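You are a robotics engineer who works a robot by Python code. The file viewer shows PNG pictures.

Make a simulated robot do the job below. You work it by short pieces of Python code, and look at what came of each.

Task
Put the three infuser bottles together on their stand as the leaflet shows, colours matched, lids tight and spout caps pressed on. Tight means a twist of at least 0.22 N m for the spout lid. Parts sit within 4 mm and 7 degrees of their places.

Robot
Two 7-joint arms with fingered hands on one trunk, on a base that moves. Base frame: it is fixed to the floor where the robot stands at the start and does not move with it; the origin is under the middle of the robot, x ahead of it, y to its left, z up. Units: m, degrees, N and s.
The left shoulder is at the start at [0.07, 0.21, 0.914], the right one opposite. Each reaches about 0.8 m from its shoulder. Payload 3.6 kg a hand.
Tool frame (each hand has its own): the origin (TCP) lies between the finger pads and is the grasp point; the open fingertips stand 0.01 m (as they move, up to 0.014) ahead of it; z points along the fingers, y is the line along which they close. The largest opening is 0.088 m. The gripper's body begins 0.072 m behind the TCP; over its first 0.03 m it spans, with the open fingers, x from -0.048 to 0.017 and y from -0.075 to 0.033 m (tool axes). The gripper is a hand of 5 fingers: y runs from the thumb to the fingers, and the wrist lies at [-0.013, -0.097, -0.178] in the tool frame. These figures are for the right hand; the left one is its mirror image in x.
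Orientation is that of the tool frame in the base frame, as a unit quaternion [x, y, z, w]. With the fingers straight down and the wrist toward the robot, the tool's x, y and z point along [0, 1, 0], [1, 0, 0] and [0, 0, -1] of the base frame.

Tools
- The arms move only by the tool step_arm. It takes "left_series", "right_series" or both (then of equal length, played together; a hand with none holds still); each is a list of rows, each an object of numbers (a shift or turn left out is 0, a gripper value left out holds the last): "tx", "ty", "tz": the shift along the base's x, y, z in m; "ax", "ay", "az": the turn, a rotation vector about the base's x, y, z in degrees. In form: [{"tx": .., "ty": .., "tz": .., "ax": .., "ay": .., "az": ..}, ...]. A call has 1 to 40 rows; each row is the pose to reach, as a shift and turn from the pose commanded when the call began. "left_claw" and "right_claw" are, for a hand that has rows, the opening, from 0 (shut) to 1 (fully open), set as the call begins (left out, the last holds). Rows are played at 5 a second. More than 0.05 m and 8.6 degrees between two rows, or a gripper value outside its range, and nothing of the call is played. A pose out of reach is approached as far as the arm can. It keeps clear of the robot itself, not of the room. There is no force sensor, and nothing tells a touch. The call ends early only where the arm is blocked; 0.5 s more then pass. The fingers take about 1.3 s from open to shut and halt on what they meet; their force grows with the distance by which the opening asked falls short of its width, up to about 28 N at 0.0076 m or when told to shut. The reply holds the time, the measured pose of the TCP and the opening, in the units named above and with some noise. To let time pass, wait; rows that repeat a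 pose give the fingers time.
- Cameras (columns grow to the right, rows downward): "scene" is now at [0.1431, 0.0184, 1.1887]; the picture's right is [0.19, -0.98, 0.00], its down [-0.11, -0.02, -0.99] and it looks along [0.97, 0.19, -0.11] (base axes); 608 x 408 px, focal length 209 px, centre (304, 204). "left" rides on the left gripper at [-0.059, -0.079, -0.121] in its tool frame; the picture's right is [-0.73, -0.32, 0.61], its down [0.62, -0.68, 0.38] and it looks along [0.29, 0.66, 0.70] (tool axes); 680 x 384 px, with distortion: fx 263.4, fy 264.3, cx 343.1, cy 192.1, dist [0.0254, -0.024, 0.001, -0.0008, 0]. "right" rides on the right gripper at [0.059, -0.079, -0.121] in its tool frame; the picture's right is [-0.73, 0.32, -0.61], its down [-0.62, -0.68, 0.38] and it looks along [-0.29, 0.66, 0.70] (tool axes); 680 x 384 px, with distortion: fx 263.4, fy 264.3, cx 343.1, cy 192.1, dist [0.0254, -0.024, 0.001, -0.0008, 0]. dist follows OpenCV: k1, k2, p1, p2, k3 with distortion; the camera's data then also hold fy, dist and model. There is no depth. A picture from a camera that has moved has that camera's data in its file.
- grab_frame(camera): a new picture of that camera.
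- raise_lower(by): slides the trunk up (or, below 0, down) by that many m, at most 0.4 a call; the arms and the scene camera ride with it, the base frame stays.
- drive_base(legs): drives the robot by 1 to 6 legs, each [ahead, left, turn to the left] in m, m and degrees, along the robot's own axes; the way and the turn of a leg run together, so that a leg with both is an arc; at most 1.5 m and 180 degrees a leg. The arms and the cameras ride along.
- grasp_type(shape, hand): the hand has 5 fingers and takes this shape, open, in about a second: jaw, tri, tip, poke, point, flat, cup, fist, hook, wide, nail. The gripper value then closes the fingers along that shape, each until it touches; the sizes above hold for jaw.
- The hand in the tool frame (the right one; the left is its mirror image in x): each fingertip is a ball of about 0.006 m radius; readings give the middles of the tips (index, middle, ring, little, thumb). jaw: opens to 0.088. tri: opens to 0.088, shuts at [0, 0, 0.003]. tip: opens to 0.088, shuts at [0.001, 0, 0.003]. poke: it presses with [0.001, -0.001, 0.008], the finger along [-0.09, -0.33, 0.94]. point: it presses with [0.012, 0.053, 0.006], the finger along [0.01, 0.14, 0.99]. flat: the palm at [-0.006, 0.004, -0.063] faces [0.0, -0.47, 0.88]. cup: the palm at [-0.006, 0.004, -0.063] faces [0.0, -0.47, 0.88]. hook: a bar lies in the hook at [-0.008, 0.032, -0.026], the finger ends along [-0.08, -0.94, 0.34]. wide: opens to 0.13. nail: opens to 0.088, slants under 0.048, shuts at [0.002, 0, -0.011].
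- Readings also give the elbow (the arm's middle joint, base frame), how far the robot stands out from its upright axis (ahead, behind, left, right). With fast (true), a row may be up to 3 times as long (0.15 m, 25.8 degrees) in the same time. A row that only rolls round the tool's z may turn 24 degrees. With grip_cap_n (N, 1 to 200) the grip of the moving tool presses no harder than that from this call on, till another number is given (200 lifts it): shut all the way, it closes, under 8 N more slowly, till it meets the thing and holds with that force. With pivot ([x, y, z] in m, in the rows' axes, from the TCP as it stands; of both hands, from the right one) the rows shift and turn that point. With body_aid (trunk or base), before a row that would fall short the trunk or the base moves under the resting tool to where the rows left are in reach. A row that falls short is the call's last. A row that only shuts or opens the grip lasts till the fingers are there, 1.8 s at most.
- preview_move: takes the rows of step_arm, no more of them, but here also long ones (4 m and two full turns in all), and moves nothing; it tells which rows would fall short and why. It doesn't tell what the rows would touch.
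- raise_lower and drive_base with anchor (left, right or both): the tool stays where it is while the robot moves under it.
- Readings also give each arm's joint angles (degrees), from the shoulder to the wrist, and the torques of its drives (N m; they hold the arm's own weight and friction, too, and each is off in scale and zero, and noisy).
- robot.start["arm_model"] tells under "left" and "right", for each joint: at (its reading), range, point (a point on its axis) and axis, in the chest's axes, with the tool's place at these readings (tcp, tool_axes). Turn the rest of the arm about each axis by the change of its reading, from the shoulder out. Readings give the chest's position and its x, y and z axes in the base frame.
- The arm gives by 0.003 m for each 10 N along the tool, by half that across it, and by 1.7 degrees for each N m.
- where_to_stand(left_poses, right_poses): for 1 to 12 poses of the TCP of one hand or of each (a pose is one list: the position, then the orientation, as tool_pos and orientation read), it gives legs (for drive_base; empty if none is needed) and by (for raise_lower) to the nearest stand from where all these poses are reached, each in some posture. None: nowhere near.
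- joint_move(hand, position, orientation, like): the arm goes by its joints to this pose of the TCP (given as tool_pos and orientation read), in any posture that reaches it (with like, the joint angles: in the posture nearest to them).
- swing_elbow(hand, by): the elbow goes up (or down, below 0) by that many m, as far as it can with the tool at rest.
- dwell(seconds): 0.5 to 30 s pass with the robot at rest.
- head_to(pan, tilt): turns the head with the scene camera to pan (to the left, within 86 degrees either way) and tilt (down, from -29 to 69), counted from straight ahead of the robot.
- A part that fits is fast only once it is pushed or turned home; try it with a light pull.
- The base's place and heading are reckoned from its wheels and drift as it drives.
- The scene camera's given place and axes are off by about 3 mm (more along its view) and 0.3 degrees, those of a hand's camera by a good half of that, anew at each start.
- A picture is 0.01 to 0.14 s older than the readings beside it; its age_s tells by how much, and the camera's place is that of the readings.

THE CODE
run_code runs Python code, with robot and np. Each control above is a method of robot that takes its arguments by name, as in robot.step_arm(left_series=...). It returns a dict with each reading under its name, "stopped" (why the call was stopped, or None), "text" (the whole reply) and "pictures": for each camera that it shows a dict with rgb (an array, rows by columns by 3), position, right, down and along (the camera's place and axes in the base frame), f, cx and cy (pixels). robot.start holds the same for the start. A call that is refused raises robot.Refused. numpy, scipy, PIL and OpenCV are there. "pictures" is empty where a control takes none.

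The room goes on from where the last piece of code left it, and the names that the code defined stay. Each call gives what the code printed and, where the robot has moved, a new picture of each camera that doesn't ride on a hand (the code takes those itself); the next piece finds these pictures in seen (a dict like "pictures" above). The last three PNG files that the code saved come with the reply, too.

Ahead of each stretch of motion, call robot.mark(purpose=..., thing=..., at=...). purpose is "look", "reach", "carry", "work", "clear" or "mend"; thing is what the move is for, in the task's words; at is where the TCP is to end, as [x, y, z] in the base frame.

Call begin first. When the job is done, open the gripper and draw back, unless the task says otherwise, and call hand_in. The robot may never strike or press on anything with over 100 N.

Request:
begin()

```text
The code runs in /workdir/runs/start0.
time_s: 0.0
left_tool_pos: [0.4755, 0.2487, 1.1197]
left_orientation: [0.707, 0.707, -0.001, 0.0]
left_width: 0.0876
left_shape: jaw
left_fingertips: [[-0.0053, 0.049, 0.0021], [0.0088, 0.0504, 0.0038], [0.0235, 0.0499, 0.0], [0.0353, 0.0476, -0.0162], [-0.0001, -0.0502, 0.0004]]
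left_joint angles: [-12.1, 143.5, 45.2, 80.5, 124.6, -80.4, 28.2]
left_joint torques: [5.46, 3.62, 3.25, -3.21, -0.14, 0.57, -0.02]
left_elbow: [0.1467, 0.3779, 1.1642]
right_tool_pos: [0.5516, -0.1385, 1.0973]
right_orientation: [0.707, 0.707, 0.0, -0.001]
right_width: 0.0878
right_shape: jaw
right_fingertips: [[0.0051, 0.0497, 0.0018], [-0.0092, 0.0505, 0.0029], [-0.023, 0.0498, 0.0007], [-0.036, 0.0479, -0.016], [0.0012, -0.0501, 0.0001]]
right_joint angles: [148.3, 22.9, -117.9, 67.4, -64.3, 80.8, -142.5]
right_joint torques: [10.42, -1.04, 3.59, -3.56, -0.36, -0.39, 0.07]
right_elbow: [0.2337, -0.305, 1.1566]
trunk travel left (down, up): [-0.45, 0.49]
robot x, y, heading: [0.0033, 0.0016, 0.1]
stands out: [0.615, 0.267, 0.455, 0.384]
chest position: [0.003, 0.0004, 0.9138]
chest axes: [[1.0, 0.0, -0.0023], [0.0, 1.0, -0.0004], [0.0023, 0.0004, 1.0]]
head pan, tilt: [11.2, 6.2]
at 0 s; pictures: scene
```

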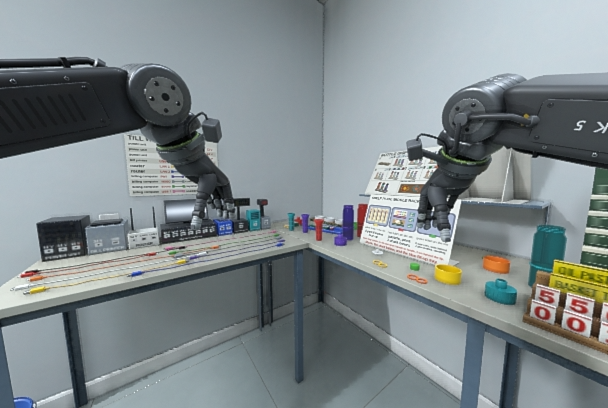

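```python
from PIL import Image
import cv2, json
print(robot.start.keys())
print(robot.start['arm_model'])
def save(p,name,s=2):
    im=Image.fromarray(p['rgb'])
    im=im.resize((im.width*s,im.height*s),Image.LANCZOS)
    im.save(name)
for c in ['scene','left','right']:
    r=robot.grab_frame(camera=c)
    p=r['pictures'][c]
    print({k:v for k,v in p.items() if k!='rgb'})
    save(p,c+'.png',2 if c!='scene' else 3)
```

```text
dict_keys(['stopped', 'text', 'time_s', 'left_tool_pos', 'left_orientation', 'left_width', 'left_shape', 'left_fingertips', 'left_joint angles', 'left_joint torques', 'left_elbow', 'right_tool_pos', 'right_orientation', 'right_width', 'right_shape', 'right_fingertips', 'right_joint angles', 'right_joint torques', 'right_elbow', 'trunk travel left (down, up)', 'robot x, y, heading', 'stands out', 'chest position', 'chest axes', 'head pan, tilt', 'pictures', 'arm_model'])
{'left': {'at': [-12.07, 143.49, 45.24, 80.53, 124.62, -80.43, 28.19], 'range': [[-66.0, 170.0], [-23.0, 147.0], [-147.0, 147.0], [2.0, 144.0], [-164.0, 164.0], [-81.0, 81.0], [-172.0, 172.0]], 'point': [[0.0679, 0.142, 0.0004], [0.0679, 0.2099, 0.0004], [0.0832, 0.2646, 0.0728], [0.1415, 0.3757, 0.2495], [0.2164, 0.3522, 0.3074], [0.3735, 0.26, 0.3853], [0.4068, 0.2601, 0.3415]], 'axis': [[0.0, -1.0, -0.0004], [0.9784, 0.0001, -0.2069], [-0.1663, -0.5946, -0.7866], [0.608, 0.5662, -0.5565], [-0.7931, 0.4652, -0.3931], [-0.3753, -0.8816, -0.2862], [-0.6049, -0.001, 0.7963]], 'slides': [False, False, False, False, False, False, False], 'tcp': [0.4711, 0.2476, 0.2078], 'tool_axes': [[-0.0009, 1.0, 0.0005], [1.0, 0.0009, 0.0039], [0.0039, 0.0005, -1.0]]}, 'right': {'at': [148.31, 22.9, -117.92, 67.37, -64.31, 80.82, -142.5], 'range': [[-66.0, 170.0], [-23.0, 147.0], [-147.0, 147.0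], [2.0, 144.0], [-164.0, 164.0], [-81.0, 81.0], [-172.0, 172.0]], 'point': [[0.0679, -0.1427, 0.0002], [0.0679, -0.2107, 0.0002], [0.1122, -0.2465, 0.0724], [0.2326, -0.3065, 0.2424], [0.3062, -0.27, 0.2952], [0.4487, -0.1509, 0.3639], [0.482, -0.1509, 0.3201]], 'axis': [[0.0, -1.0, -0.0004], [0.8521, 0.0002, -0.5233], [0.4821, -0.3895, 0.7848], [-0.6576, 0.4311, 0.6179], [0.7199, 0.6014, 0.3466], [-0.4852, 0.7931, -0.3682], [0.6048, 0.0003, -0.7964]], 'slides': [False, False, False, False, False, False, False], 'tcp': [0.5463, -0.1383, 0.1864], 'tool_axes': [[-0.0005, 1.0, 0.0], [1.0, 0.0005, 0.0037], [0.0037, 0.0, -1.0]]}}
{'position': array([0.1431, 0.0184, 1.1887]), 'right': array([ 0.1949, -0.9808,  0.    ]), 'down': array([-0.1076, -0.0213, -0.994 ]), 'along': array([ 0.9749,  0.1938, -0.1097]), 'f': 208.8, 'cx': 304.0, 'cy': 204.0, 'age_s': 0.043}
{'position': array([0.3973, 0.1904, 1.2403]), 'right': array([-0.3234, -0.7261, -0.6067]), 'down': array([-0.6827,  0.6231, -0.3817]), 'along': array([ 0.6552,  0.2908, -0.6972]), 'f': 263.4, 'cx': 343.1, 'cy': 192.1, 'fy': 264.3, 'dist': array([ 0.0254, -0.024 ,  0.001 , -0.0008,  0.    ]), 'model': 'radial', 'age_s': 0.048}
{'position': array([ 0.4725, -0.079 ,  1.22  ]), 'right': array([ 0.324 , -0.7247,  0.6081]), 'down': array([-0.6815, -0.6247, -0.3812]), 'along': array([ 0.6562, -0.291 , -0.6963]), 'f': 263.4, 'cx': 343.1, 'cy': 192.1, 'fy': 264.3, 'dist': array([ 0.0254, -0.024 ,  0.001 , -0.0008,  0.    ]), 'model': 'radial', 'age_s': 0.027}
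at 0 s; pictures: scene.png, left.png, right.png
```

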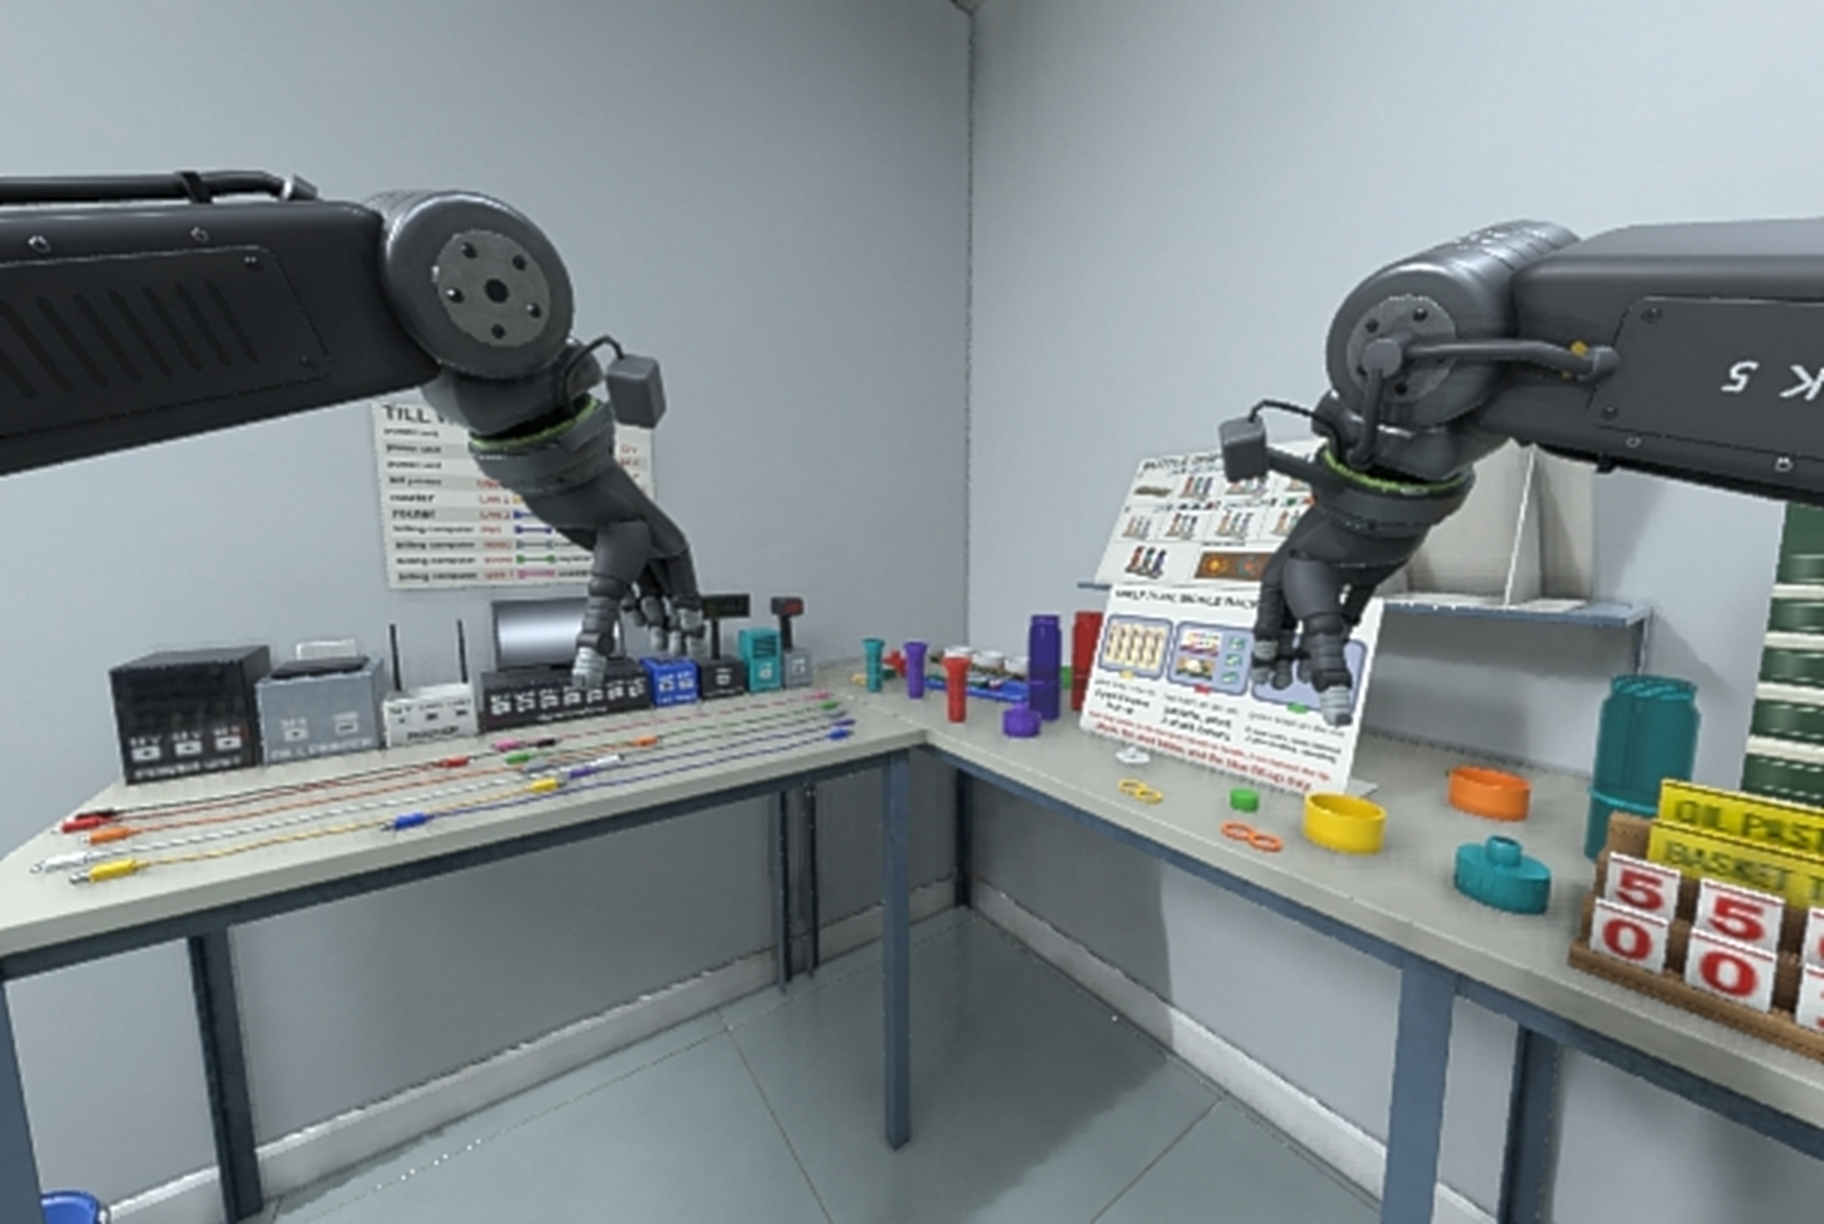

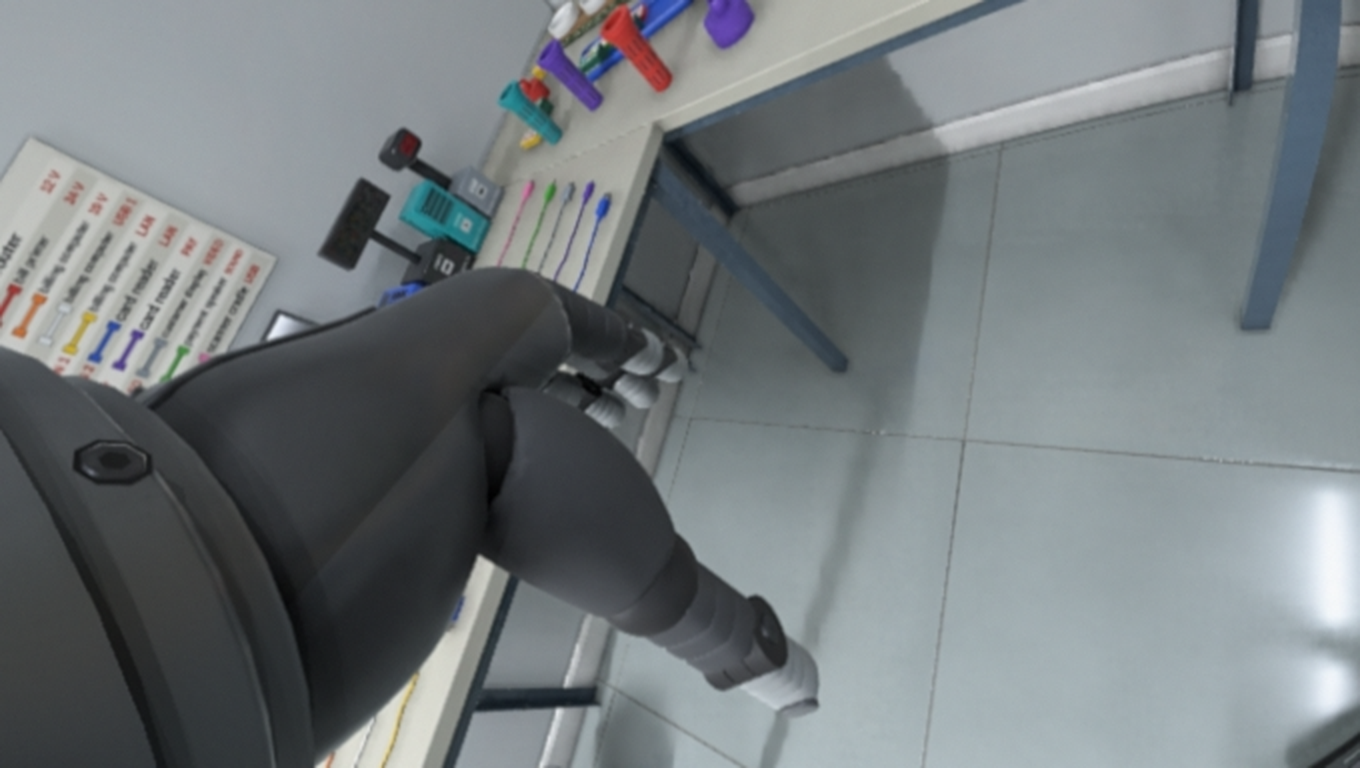

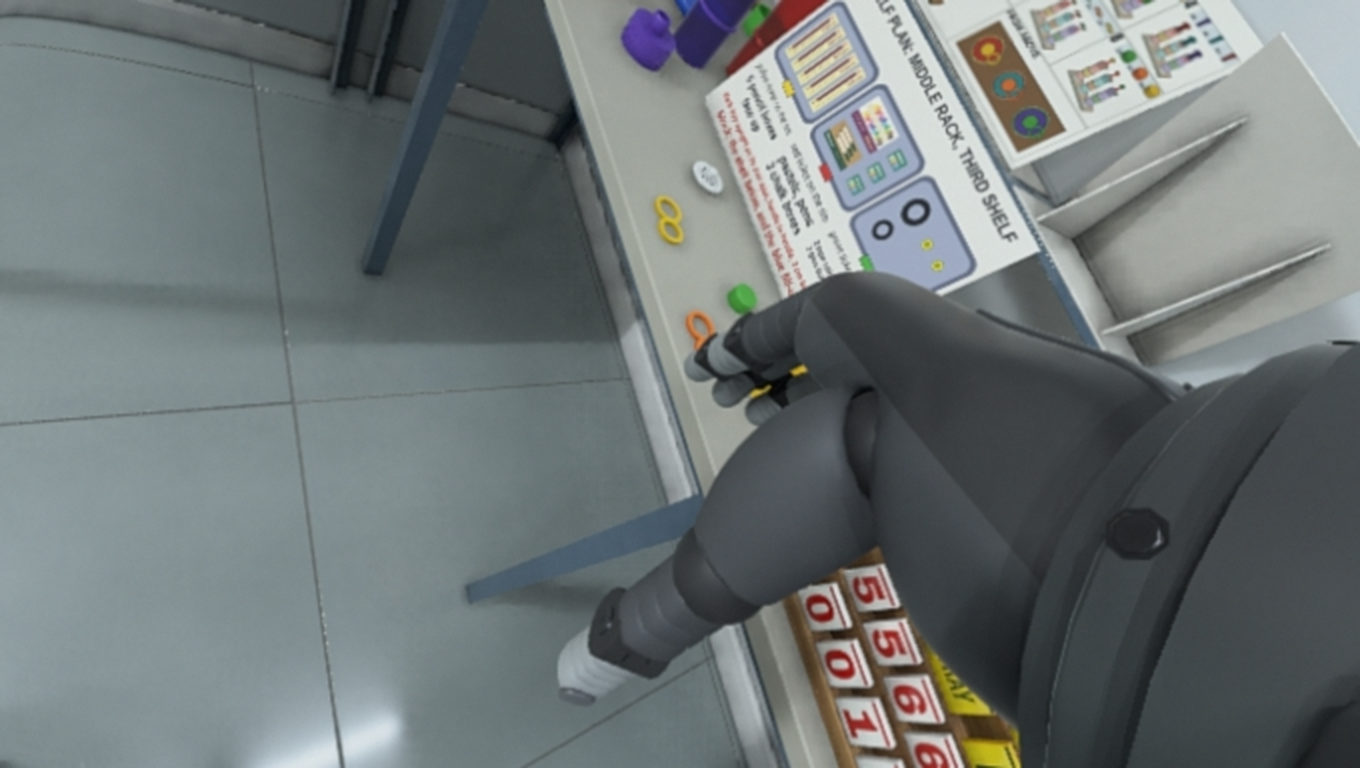

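```python
robot.mark(purpose="look", thing="bottle parts and their stand", at=[0.5516,-0.1385,1.0973])
PICS={}
PICS['s0']=robot.grab_frame(camera='scene')['pictures']['scene']
PICS['l0']=robot.grab_frame(camera='left')['pictures']['left']
PICS['r0']=robot.grab_frame(camera='right')['pictures']['right']
r=robot.head_to(pan=-45,tilt=25)
PICS['s1']=r['pictures']['scene']
save(PICS['s1'],'scene.png',3)
```

```text
Traceback (most recent call last):
  File "code2", line 8, in <module>
    PICS['s1']=r['pictures']['scene']
               ~~~~~~~~~~~~~^^^^^^^^^
KeyError: 'scene'
at 2 s; pictures: scene
```

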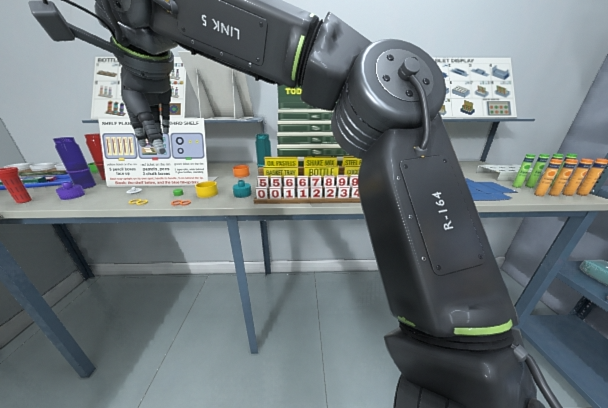

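```python
def grab(c,key=None):
    r=robot.grab_frame(camera=c)
    p=r['pictures'][c]
    if key: PICS[key]=p
    return p
def crop(p,box,name,s=6):
    im=Image.fromarray(p['rgb']).crop(box)
    im=im.resize((im.width*s,im.height*s),Image.LANCZOS)
    im.save(name)
p=grab('scene','s1')
print({k:v for k,v in p.items() if k!='rgb'})
save(p,'scene.png',3)
print(robot.grab_frame(camera='scene')['text'])
```

```text
{'position': array([ 0.1179, -0.0646,  1.1581]), 'right': array([-0.7058, -0.7084,  0.0019]), 'down': array([-0.3024,  0.2989, -0.9051]), 'along': array([ 0.6406, -0.6394, -0.4252]), 'f': 208.8, 'cx': 304.0, 'cy': 204.0, 'age_s': 0.023}
taken
at 2 s; pictures: scene.png
```

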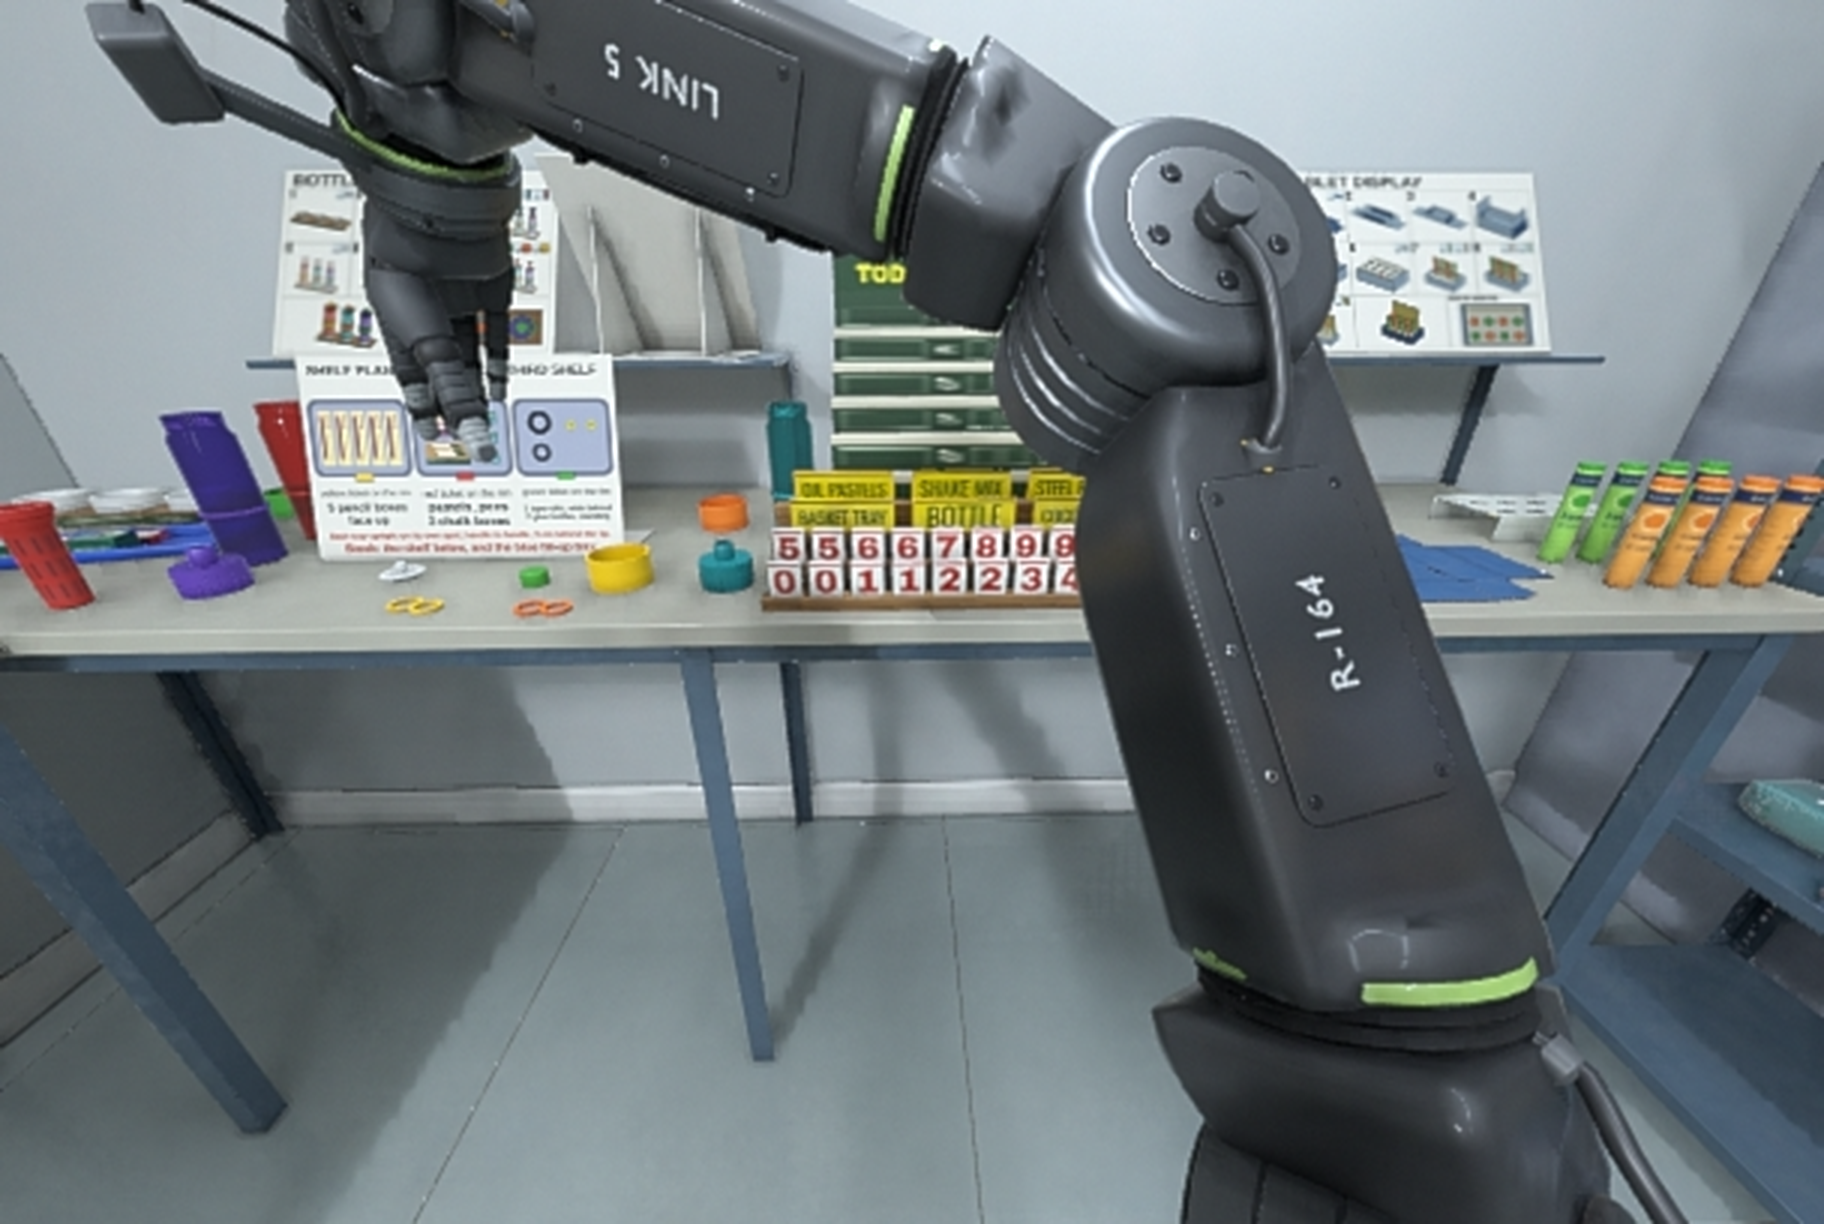

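```python
def ray(p,u,v):
    if 'dist' in p:
        K=np.array([[p['f'],0,p['cx']],[0,p['fy'],p['cy']],[0,0,1]])
        x,y=cv2.undistortPoints(np.array([[[u,v]]],float),K,np.array(p['dist']))[0,0]
    else:
        x,y=(u-p['cx'])/p['f'],(v-p['cy'])/p['f']
    d=p['along']+x*p['right']+y*p['down']
    return np.array(p['position']),d/np.linalg.norm(d)
def onz(p,u,v,z):
    o,d=ray(p,u,v); return o+d*(z-o[2])/d[2]
def proj(p,P):
    P=np.atleast_2d(P)-p['position']
    X=np.stack([P@p['right'],P@p['down'],P@p['along']],1)
    x=X[:,0]/X[:,2];y=X[:,1]/X[:,2]
    if 'dist' in p:
        k1,k2,p1,p2,k3=p['dist'];r2=x*x+y*y
        g=1+k1*r2+k2*r2*r2+k3*r2**3
        xd=x*g+2*p1*x*y+p2*(r2+2*x*x); yd=y*g+p1*(r2+2*y*y)+2*p2*x*y
        return np.stack([xd*p['f']+p['cx'],yd*p['fy']+p['cy']],1)
    return np.stack([x*p['f']+p['cx'],y*p['f']+p['cy']],1)
def tri(obs):
    A=np.zeros((3,3));b=np.zeros(3);R=[]
    for p,u,v in obs:
        o,d=ray(p,u,v);M=np.eye(3)-np.outer(d,d);A+=M;b+=M@o;R.append((o,d))
    X=np.linalg.solve(A,b)
    return X,[float(np.linalg.norm(np.cross(X-o,d))) for o,d in R]
s0,s1,l0,r0=[PICS[k] for k in ['s0','s1','l0','r0']]
print('leg foot',onz(s1,763/3,1060/3,0), onz(r0,470/2,595/2,0))
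print('leg foot corner',onz(s0,900/3,1147/3,0),onz(s1,260/3,1128/3,0),onz(l0,840/2,365/2,0),onz(r0,372/2,272/2,0))
print('green cap',tri([(s0,1244/3,798/3),(s1,534/3,576/3),(r0,741/2,298/2)]))
print('yellow ring',tri([(s0,1140/3,790/3),(s1,414/3,605/3),(r0,669/2,220/2)]))
print('purple lid',tri([(s0,1021/3,722/3),(s1,210/3,578/3),(r0,648/2,42/2),(l0,728/2,22/2)]))
crop(s0,(270,190,390,260),'a.png',12)
crop(r0,(400,0,680,110),'b.png',6)
```

```text
leg foot [ 0.75709257 -0.34212046  0.        ] [ 0.75625273 -0.34983554  0.        ]
leg foot corner [1.23335265 0.25944418 0.        ] [1.22996605 0.27526978 0.        ] [1.24180282 0.27175244 0.        ] [1.23301907e+00 2.58592263e-01 2.22044605e-16]
green cap (array([ 0.96951742, -0.24398142,  0.86621346]), [0.0025511033077811975, 0.0021538367002398775, 0.000958709022246725])
yellow ring (array([ 0.99115133, -0.12295515,  0.85853763]), [0.0024233787872345426, 0.0023150756529761694, 0.000648271432468028])
purple lid (array([1.24323416, 0.04088618, 0.86686721]), [0.005772986723453906, 0.003226975414589574, 0.003132822536949861, 0.0017250861972001807])
at 2 s; pictures: a.png, b.png
```

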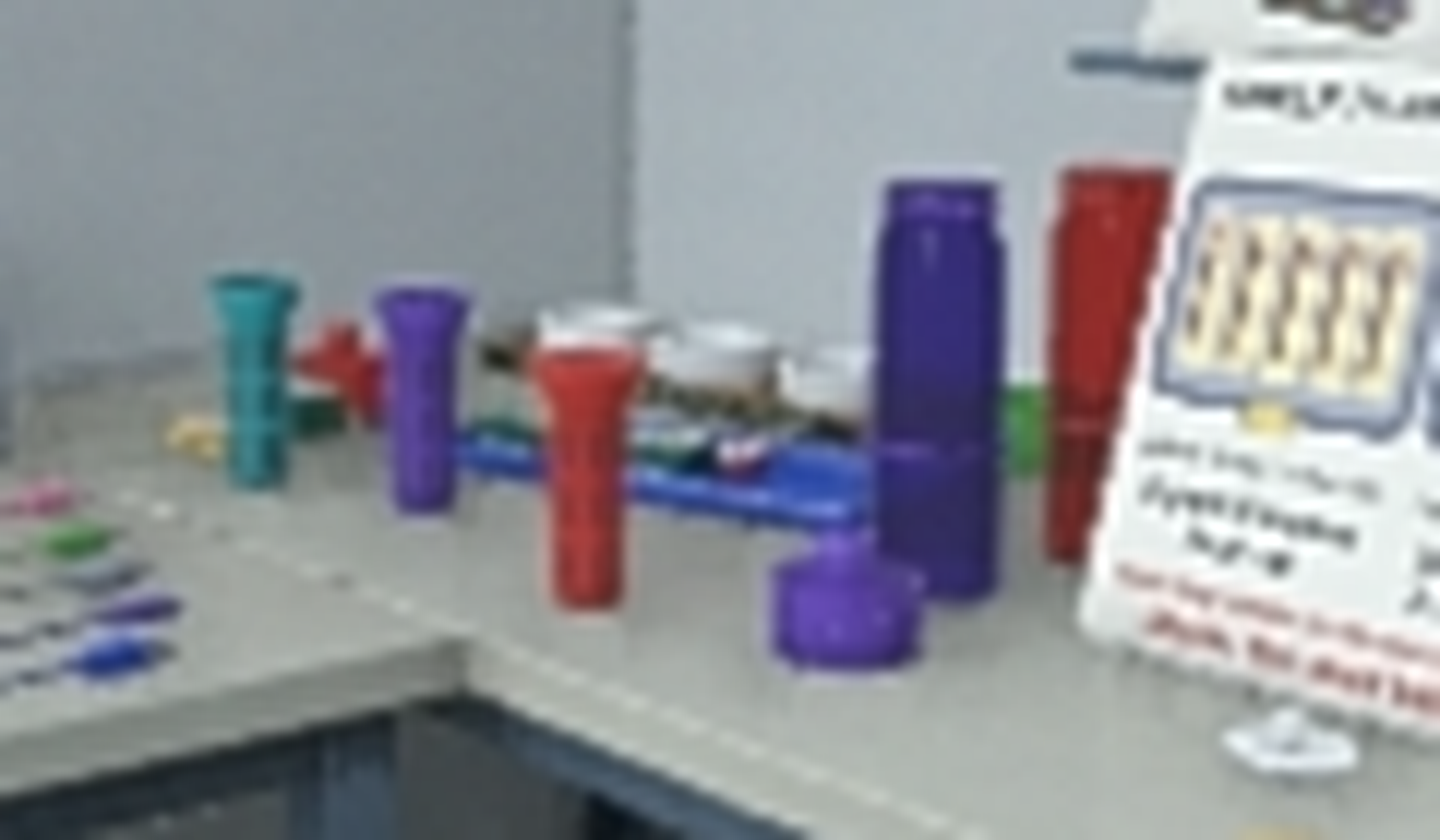

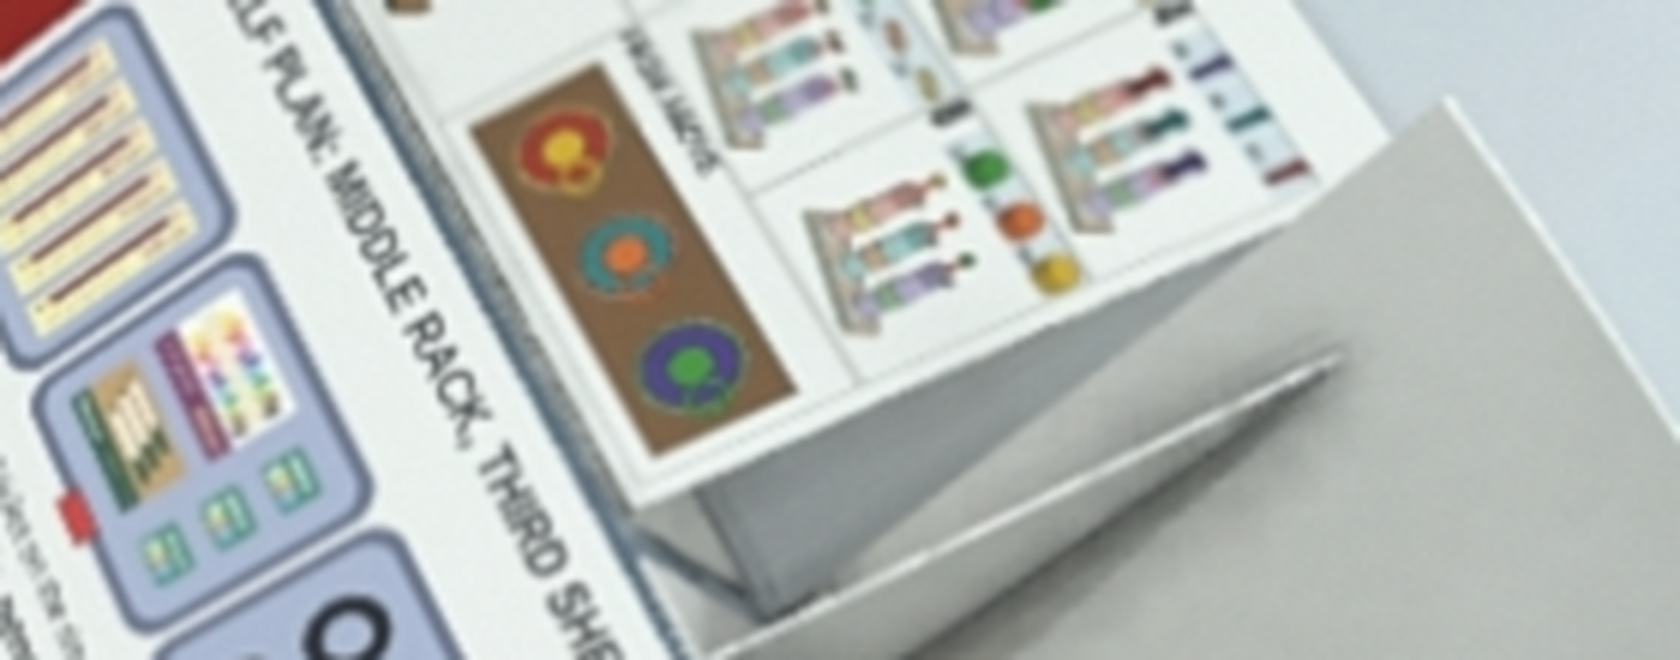

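```python
def show(r,keys=None):
    for k,v in r.items():
        if k in('pictures','text','arm_model'):continue
        if keys is None or any(s in k for s in keys): print(k,v)
def leg_to(cur,goal):
    x,y,h=cur; X,Y,H=goal
    th=np.radians(H-h); c,s=np.cos(np.radians(h)),np.sin(np.radians(h))
    d=np.array([c*(X-x)+s*(Y-y),-s*(X-x)+c*(Y-y)])
    if abs(th)>1e-4:
        M=np.array([[np.sin(th),-(1-np.cos(th))],[1-np.cos(th),np.sin(th)]])/th
        d=np.linalg.solve(M,d)
    return [float(d[0]),float(d[1]),float(H-h)]
S2=np.sqrt(.5)
def W(u,v,z=0): return np.array([(u+v)*S2,(v-u)*S2,z])
def T(P): P=np.asarray(P); return np.array([(P[0]-P[1])*S2,(P[0]+P[1])*S2,P[2]])
for nm,(p,u,v) in dict(e1=(s1,100/3,636/3),e2=(s1,900/3,625/3),e3=(s1,1700/3,618/3),c=(s0,922/3,728/3),le=(s0,100/3,905/3),bl=(s1,318/3,560/3),br=(s1,625/3,560/3)).items():
    print(nm,T(onz(p,u,v,0.855)).round(3))
print('board top',T(tri([(s1,611/3,355/3),(r0,1040/2,252/2),(s0,1383/3,600/3)])[0]))
print('leaflet corner',T(tri([(s1,555/3,350/3),(r0,1013/2,168/2)])[0]))
robot.mark(purpose="look", thing="bottle parts, stand and leaflet", at=[0.91,-0.33,1.45])
r=robot.raise_lower(by=0.35)
show(r,['stopped','tool_pos','chest pos','robot x'])
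g=W(0.33,0.55)
leg=leg_to(r['robot x, y, heading'],[g[0],g[1],-45])
print(leg)
r=robot.drive_base(legs=[leg])
show(r)
r=robot.head_to(pan=10,tilt=35)
p=grab('scene','s2');save(p,'scene.png',3)
save(grab('left','l2'),'left.png');save(grab('right','r2'),'right.png')
```

```text
e1 [0.71  0.888 0.855]
e2 [0.741 0.051 0.855]
e3 [ 0.764 -0.845  0.855]
c [0.718 1.024 0.855]
le [-0.233  0.988  0.855]
bl [0.938 0.855 0.855]
br [0.941 0.434 0.855]
board top [1.03295369 0.44228341 1.11391227]
leaflet corner [1.16565267 0.58775657 1.11021758]
stopped None
left_tool_pos [0.4772, 0.2476, 1.4685]
right_tool_pos [0.5521, -0.1374, 1.4471]
robot x, y, heading [0.0033, 0.0016, 0.1]
chest position [0.0038, 0.0001, 1.264]
[0.5267439910661587, 0.3886146316968255, -45.1]
stopped None
time_s 10.7
left_tool_pos [1.1522, -0.0167, 1.468]
left_orientation [0.924, 0.382, -0.002, -0.001]
left_width 0.0876
left_shape jaw
left_fingertips [[-0.0053, 0.049, 0.0021], [0.0088, 0.0504, 0.0038], [0.0235, 0.0499, 0.0], [0.0353, 0.0476, -0.0162], [-0.0001, -0.0502, 0.0004]]
left_joint angles [-12.0, 143.6, 45.1, 80.5, 124.8, -80.4, 28.1]
left_joint torques [5.92, 3.56, 3.48, -3.22, -0.11, 0.51, 0.01]
left_elbow [1.0061, 0.3079, 1.5128]
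right_tool_pos [0.9304, -0.3422, 1.4473]
right_orientation [0.924, 0.382, -0.002, -0.001]
right_width 0.0878
right_shape jaw
right_fingertips [[0.0051, 0.0497, 0.0018], [-0.0092, 0.0505, 0.0029], [-0.023, 0.0498, 0.0007], [-0.036, 0.0479, -0.016], [0.0012, -0.0501, 0.0001]]
right_joint angles [148.3, 22.8, -117.9, 67.3, -64.2, 80.9, -142.6]
right_joint torques [10.96, -0.75, 3.55, -3.28, -0.35, -0.34, 0.08]
right_elbow [0.5883, -0.2363, 1.5056]
trunk travel left (down, up) [-0.8, 0.14]
robot x, y, heading [0.6375, 0.1465, -44.9]
stands out [0.617, 0.267, 0.455, 0.383]
chest position [0.6412, 0.1454, 1.263]
chest axes [[0.7054, -0.7088, -0.0032], [0.7088, 0.7054, -0.0007], [0.0028, -0.0018, 1.0]]
head pan, tilt [-44.9, 25.1]
at 12 s; pictures: scene, scene.png, left.png, right.png
```

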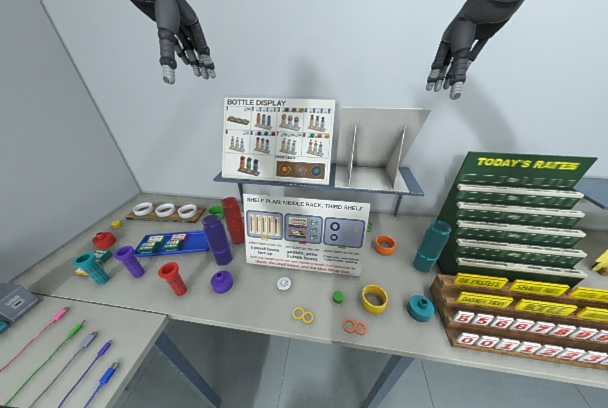

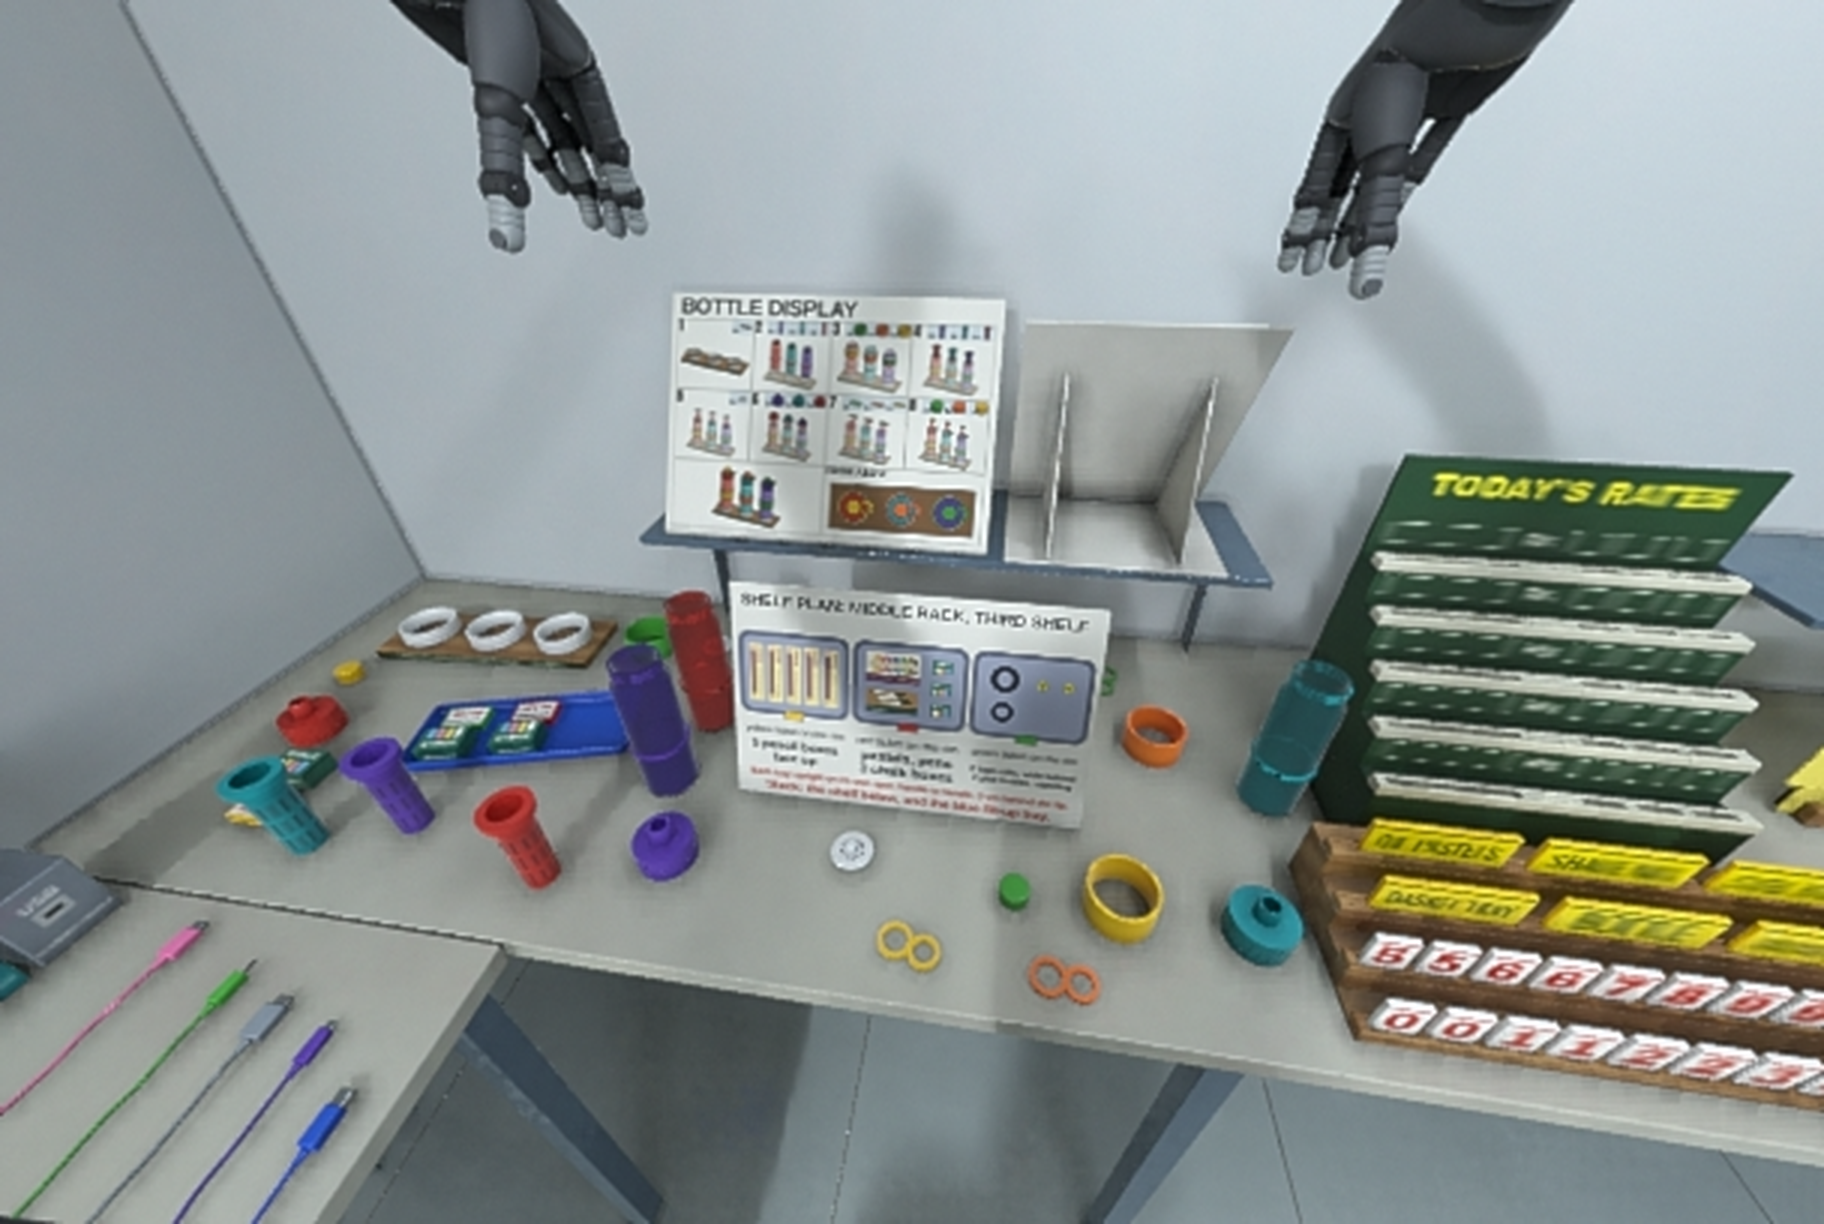

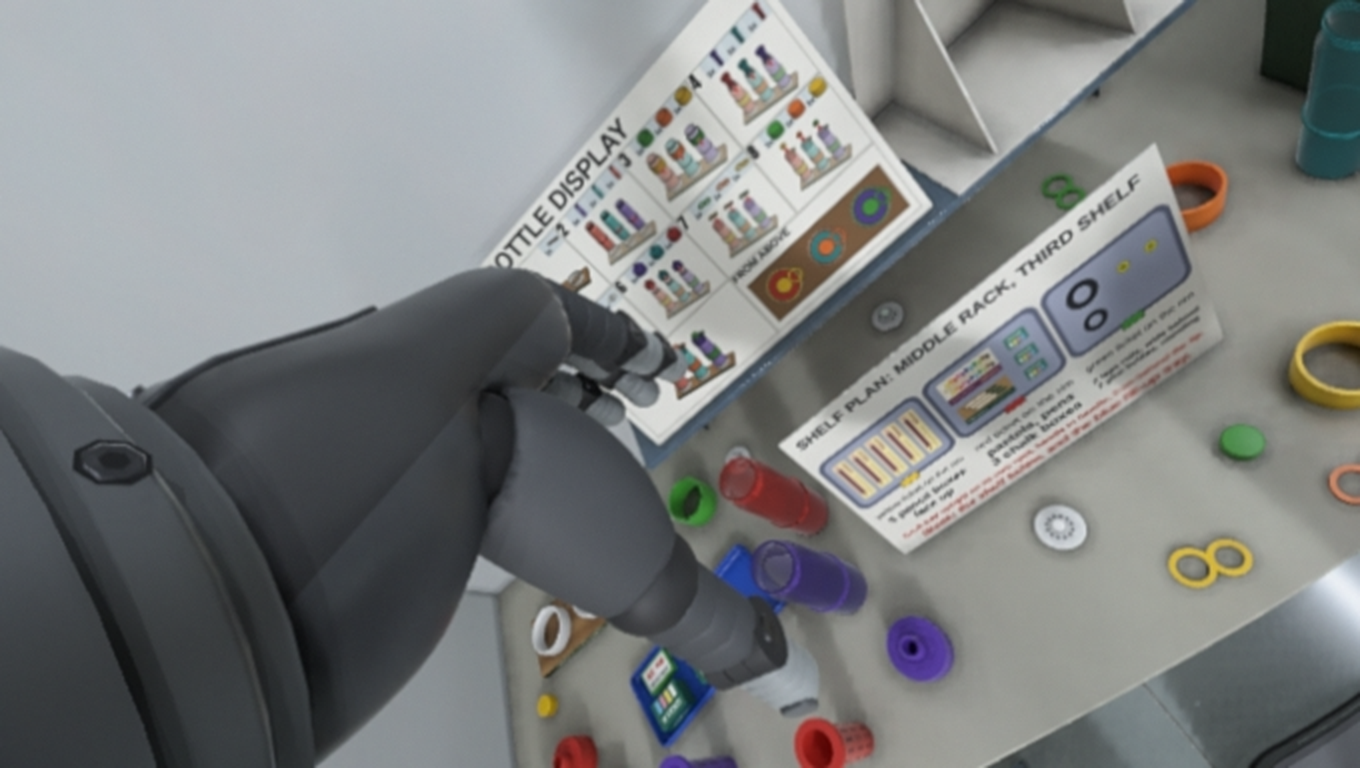

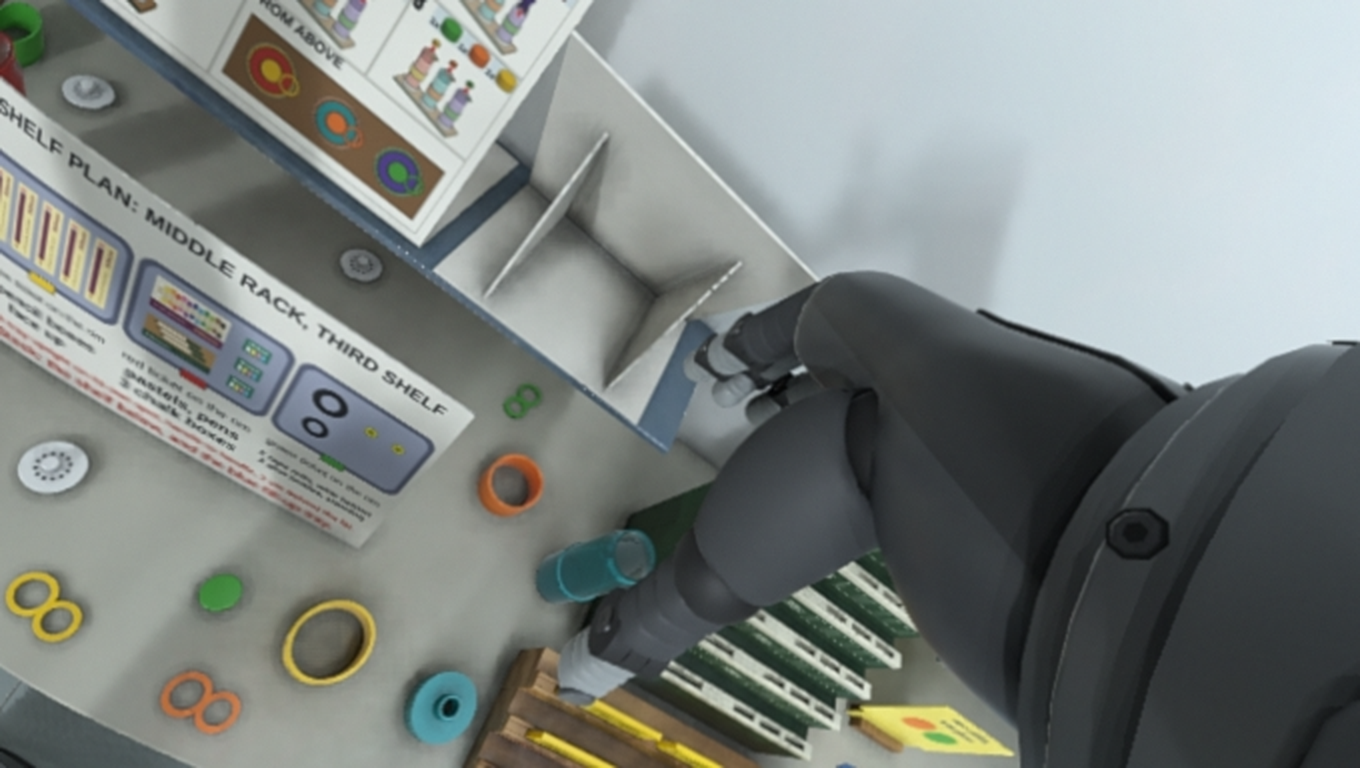

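```python
def grabavg(c,key=None,n=6):
    ps=[grab(c) for _ in range(n)]
    p=dict(ps[-1]); p['rgb']=np.clip(np.mean([q['rgb'].astype(float) for q in ps],0),0,255).round().astype(np.uint8)
    for k in ['position','right','down','along']:
        p[k]=np.mean([q[k] for q in ps],0)
    if key:PICS[key]=p
    return p
s2=grabavg('scene','s2');l2=grabavg('left','l2');r2=grabavg('right','r2')
A=tri([(s2,668/3,531/3),(l2,659/2,444/2)]);B=tri([(s2,986/3,553/3),(l2,931/2,207/2),(r2,421/2,244/2)]);
print(T(A[0]),A[1],T(B[0]),B[1])
def warp(p,O,ex,ey,w,h,res):
    a,b=np.meshgrid(np.arange(0,w,res),np.arange(0,h,res))
    P=O+a[...,None]*ex+b[...,None]*ey
    uv=proj(p,P.reshape(-1,3)).reshape(a.shape+(2,)).astype(np.float32)-0.5
    front=((P-p['position'])@p['along'])>0.02
    out=cv2.remap(p['rgb'],uv[...,0],uv[...,1],cv2.INTER_CUBIC)
    out[~front]=0
    return out
o,d=ray(s2,673/3,293/3)
ex=(B[0]-A[0]);wd=np.linalg.norm(ex);ex/=wd
t=-((o-A[0])@ex)/(d@ex)
C=tri([(s2,1006/3,299/3),(s1,553/3,170/3)])
print(T(C[0]),C[1],wd)
crop(s2,(215,92,345,190),'a.png',12)
crop(l2,(240,0,480,230),'b.png',6)
crop(s2,(60,180,260,310),'c.png',9)
```

```text
[1.15265292 1.01307237 1.10587503] [0.0016314562276629567, 0.0016314562276629628] [1.16642875 0.59707333 1.10551845] [0.001007657462513304, 0.0027031842448546305, 0.0017780215156142686]
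[1.31180846 0.60262863 1.36739027] [0.0008835367245464312, 0.000883536724546485] 0.4162272290678858
at 12 s; pictures: a.png, b.png, c.png
```

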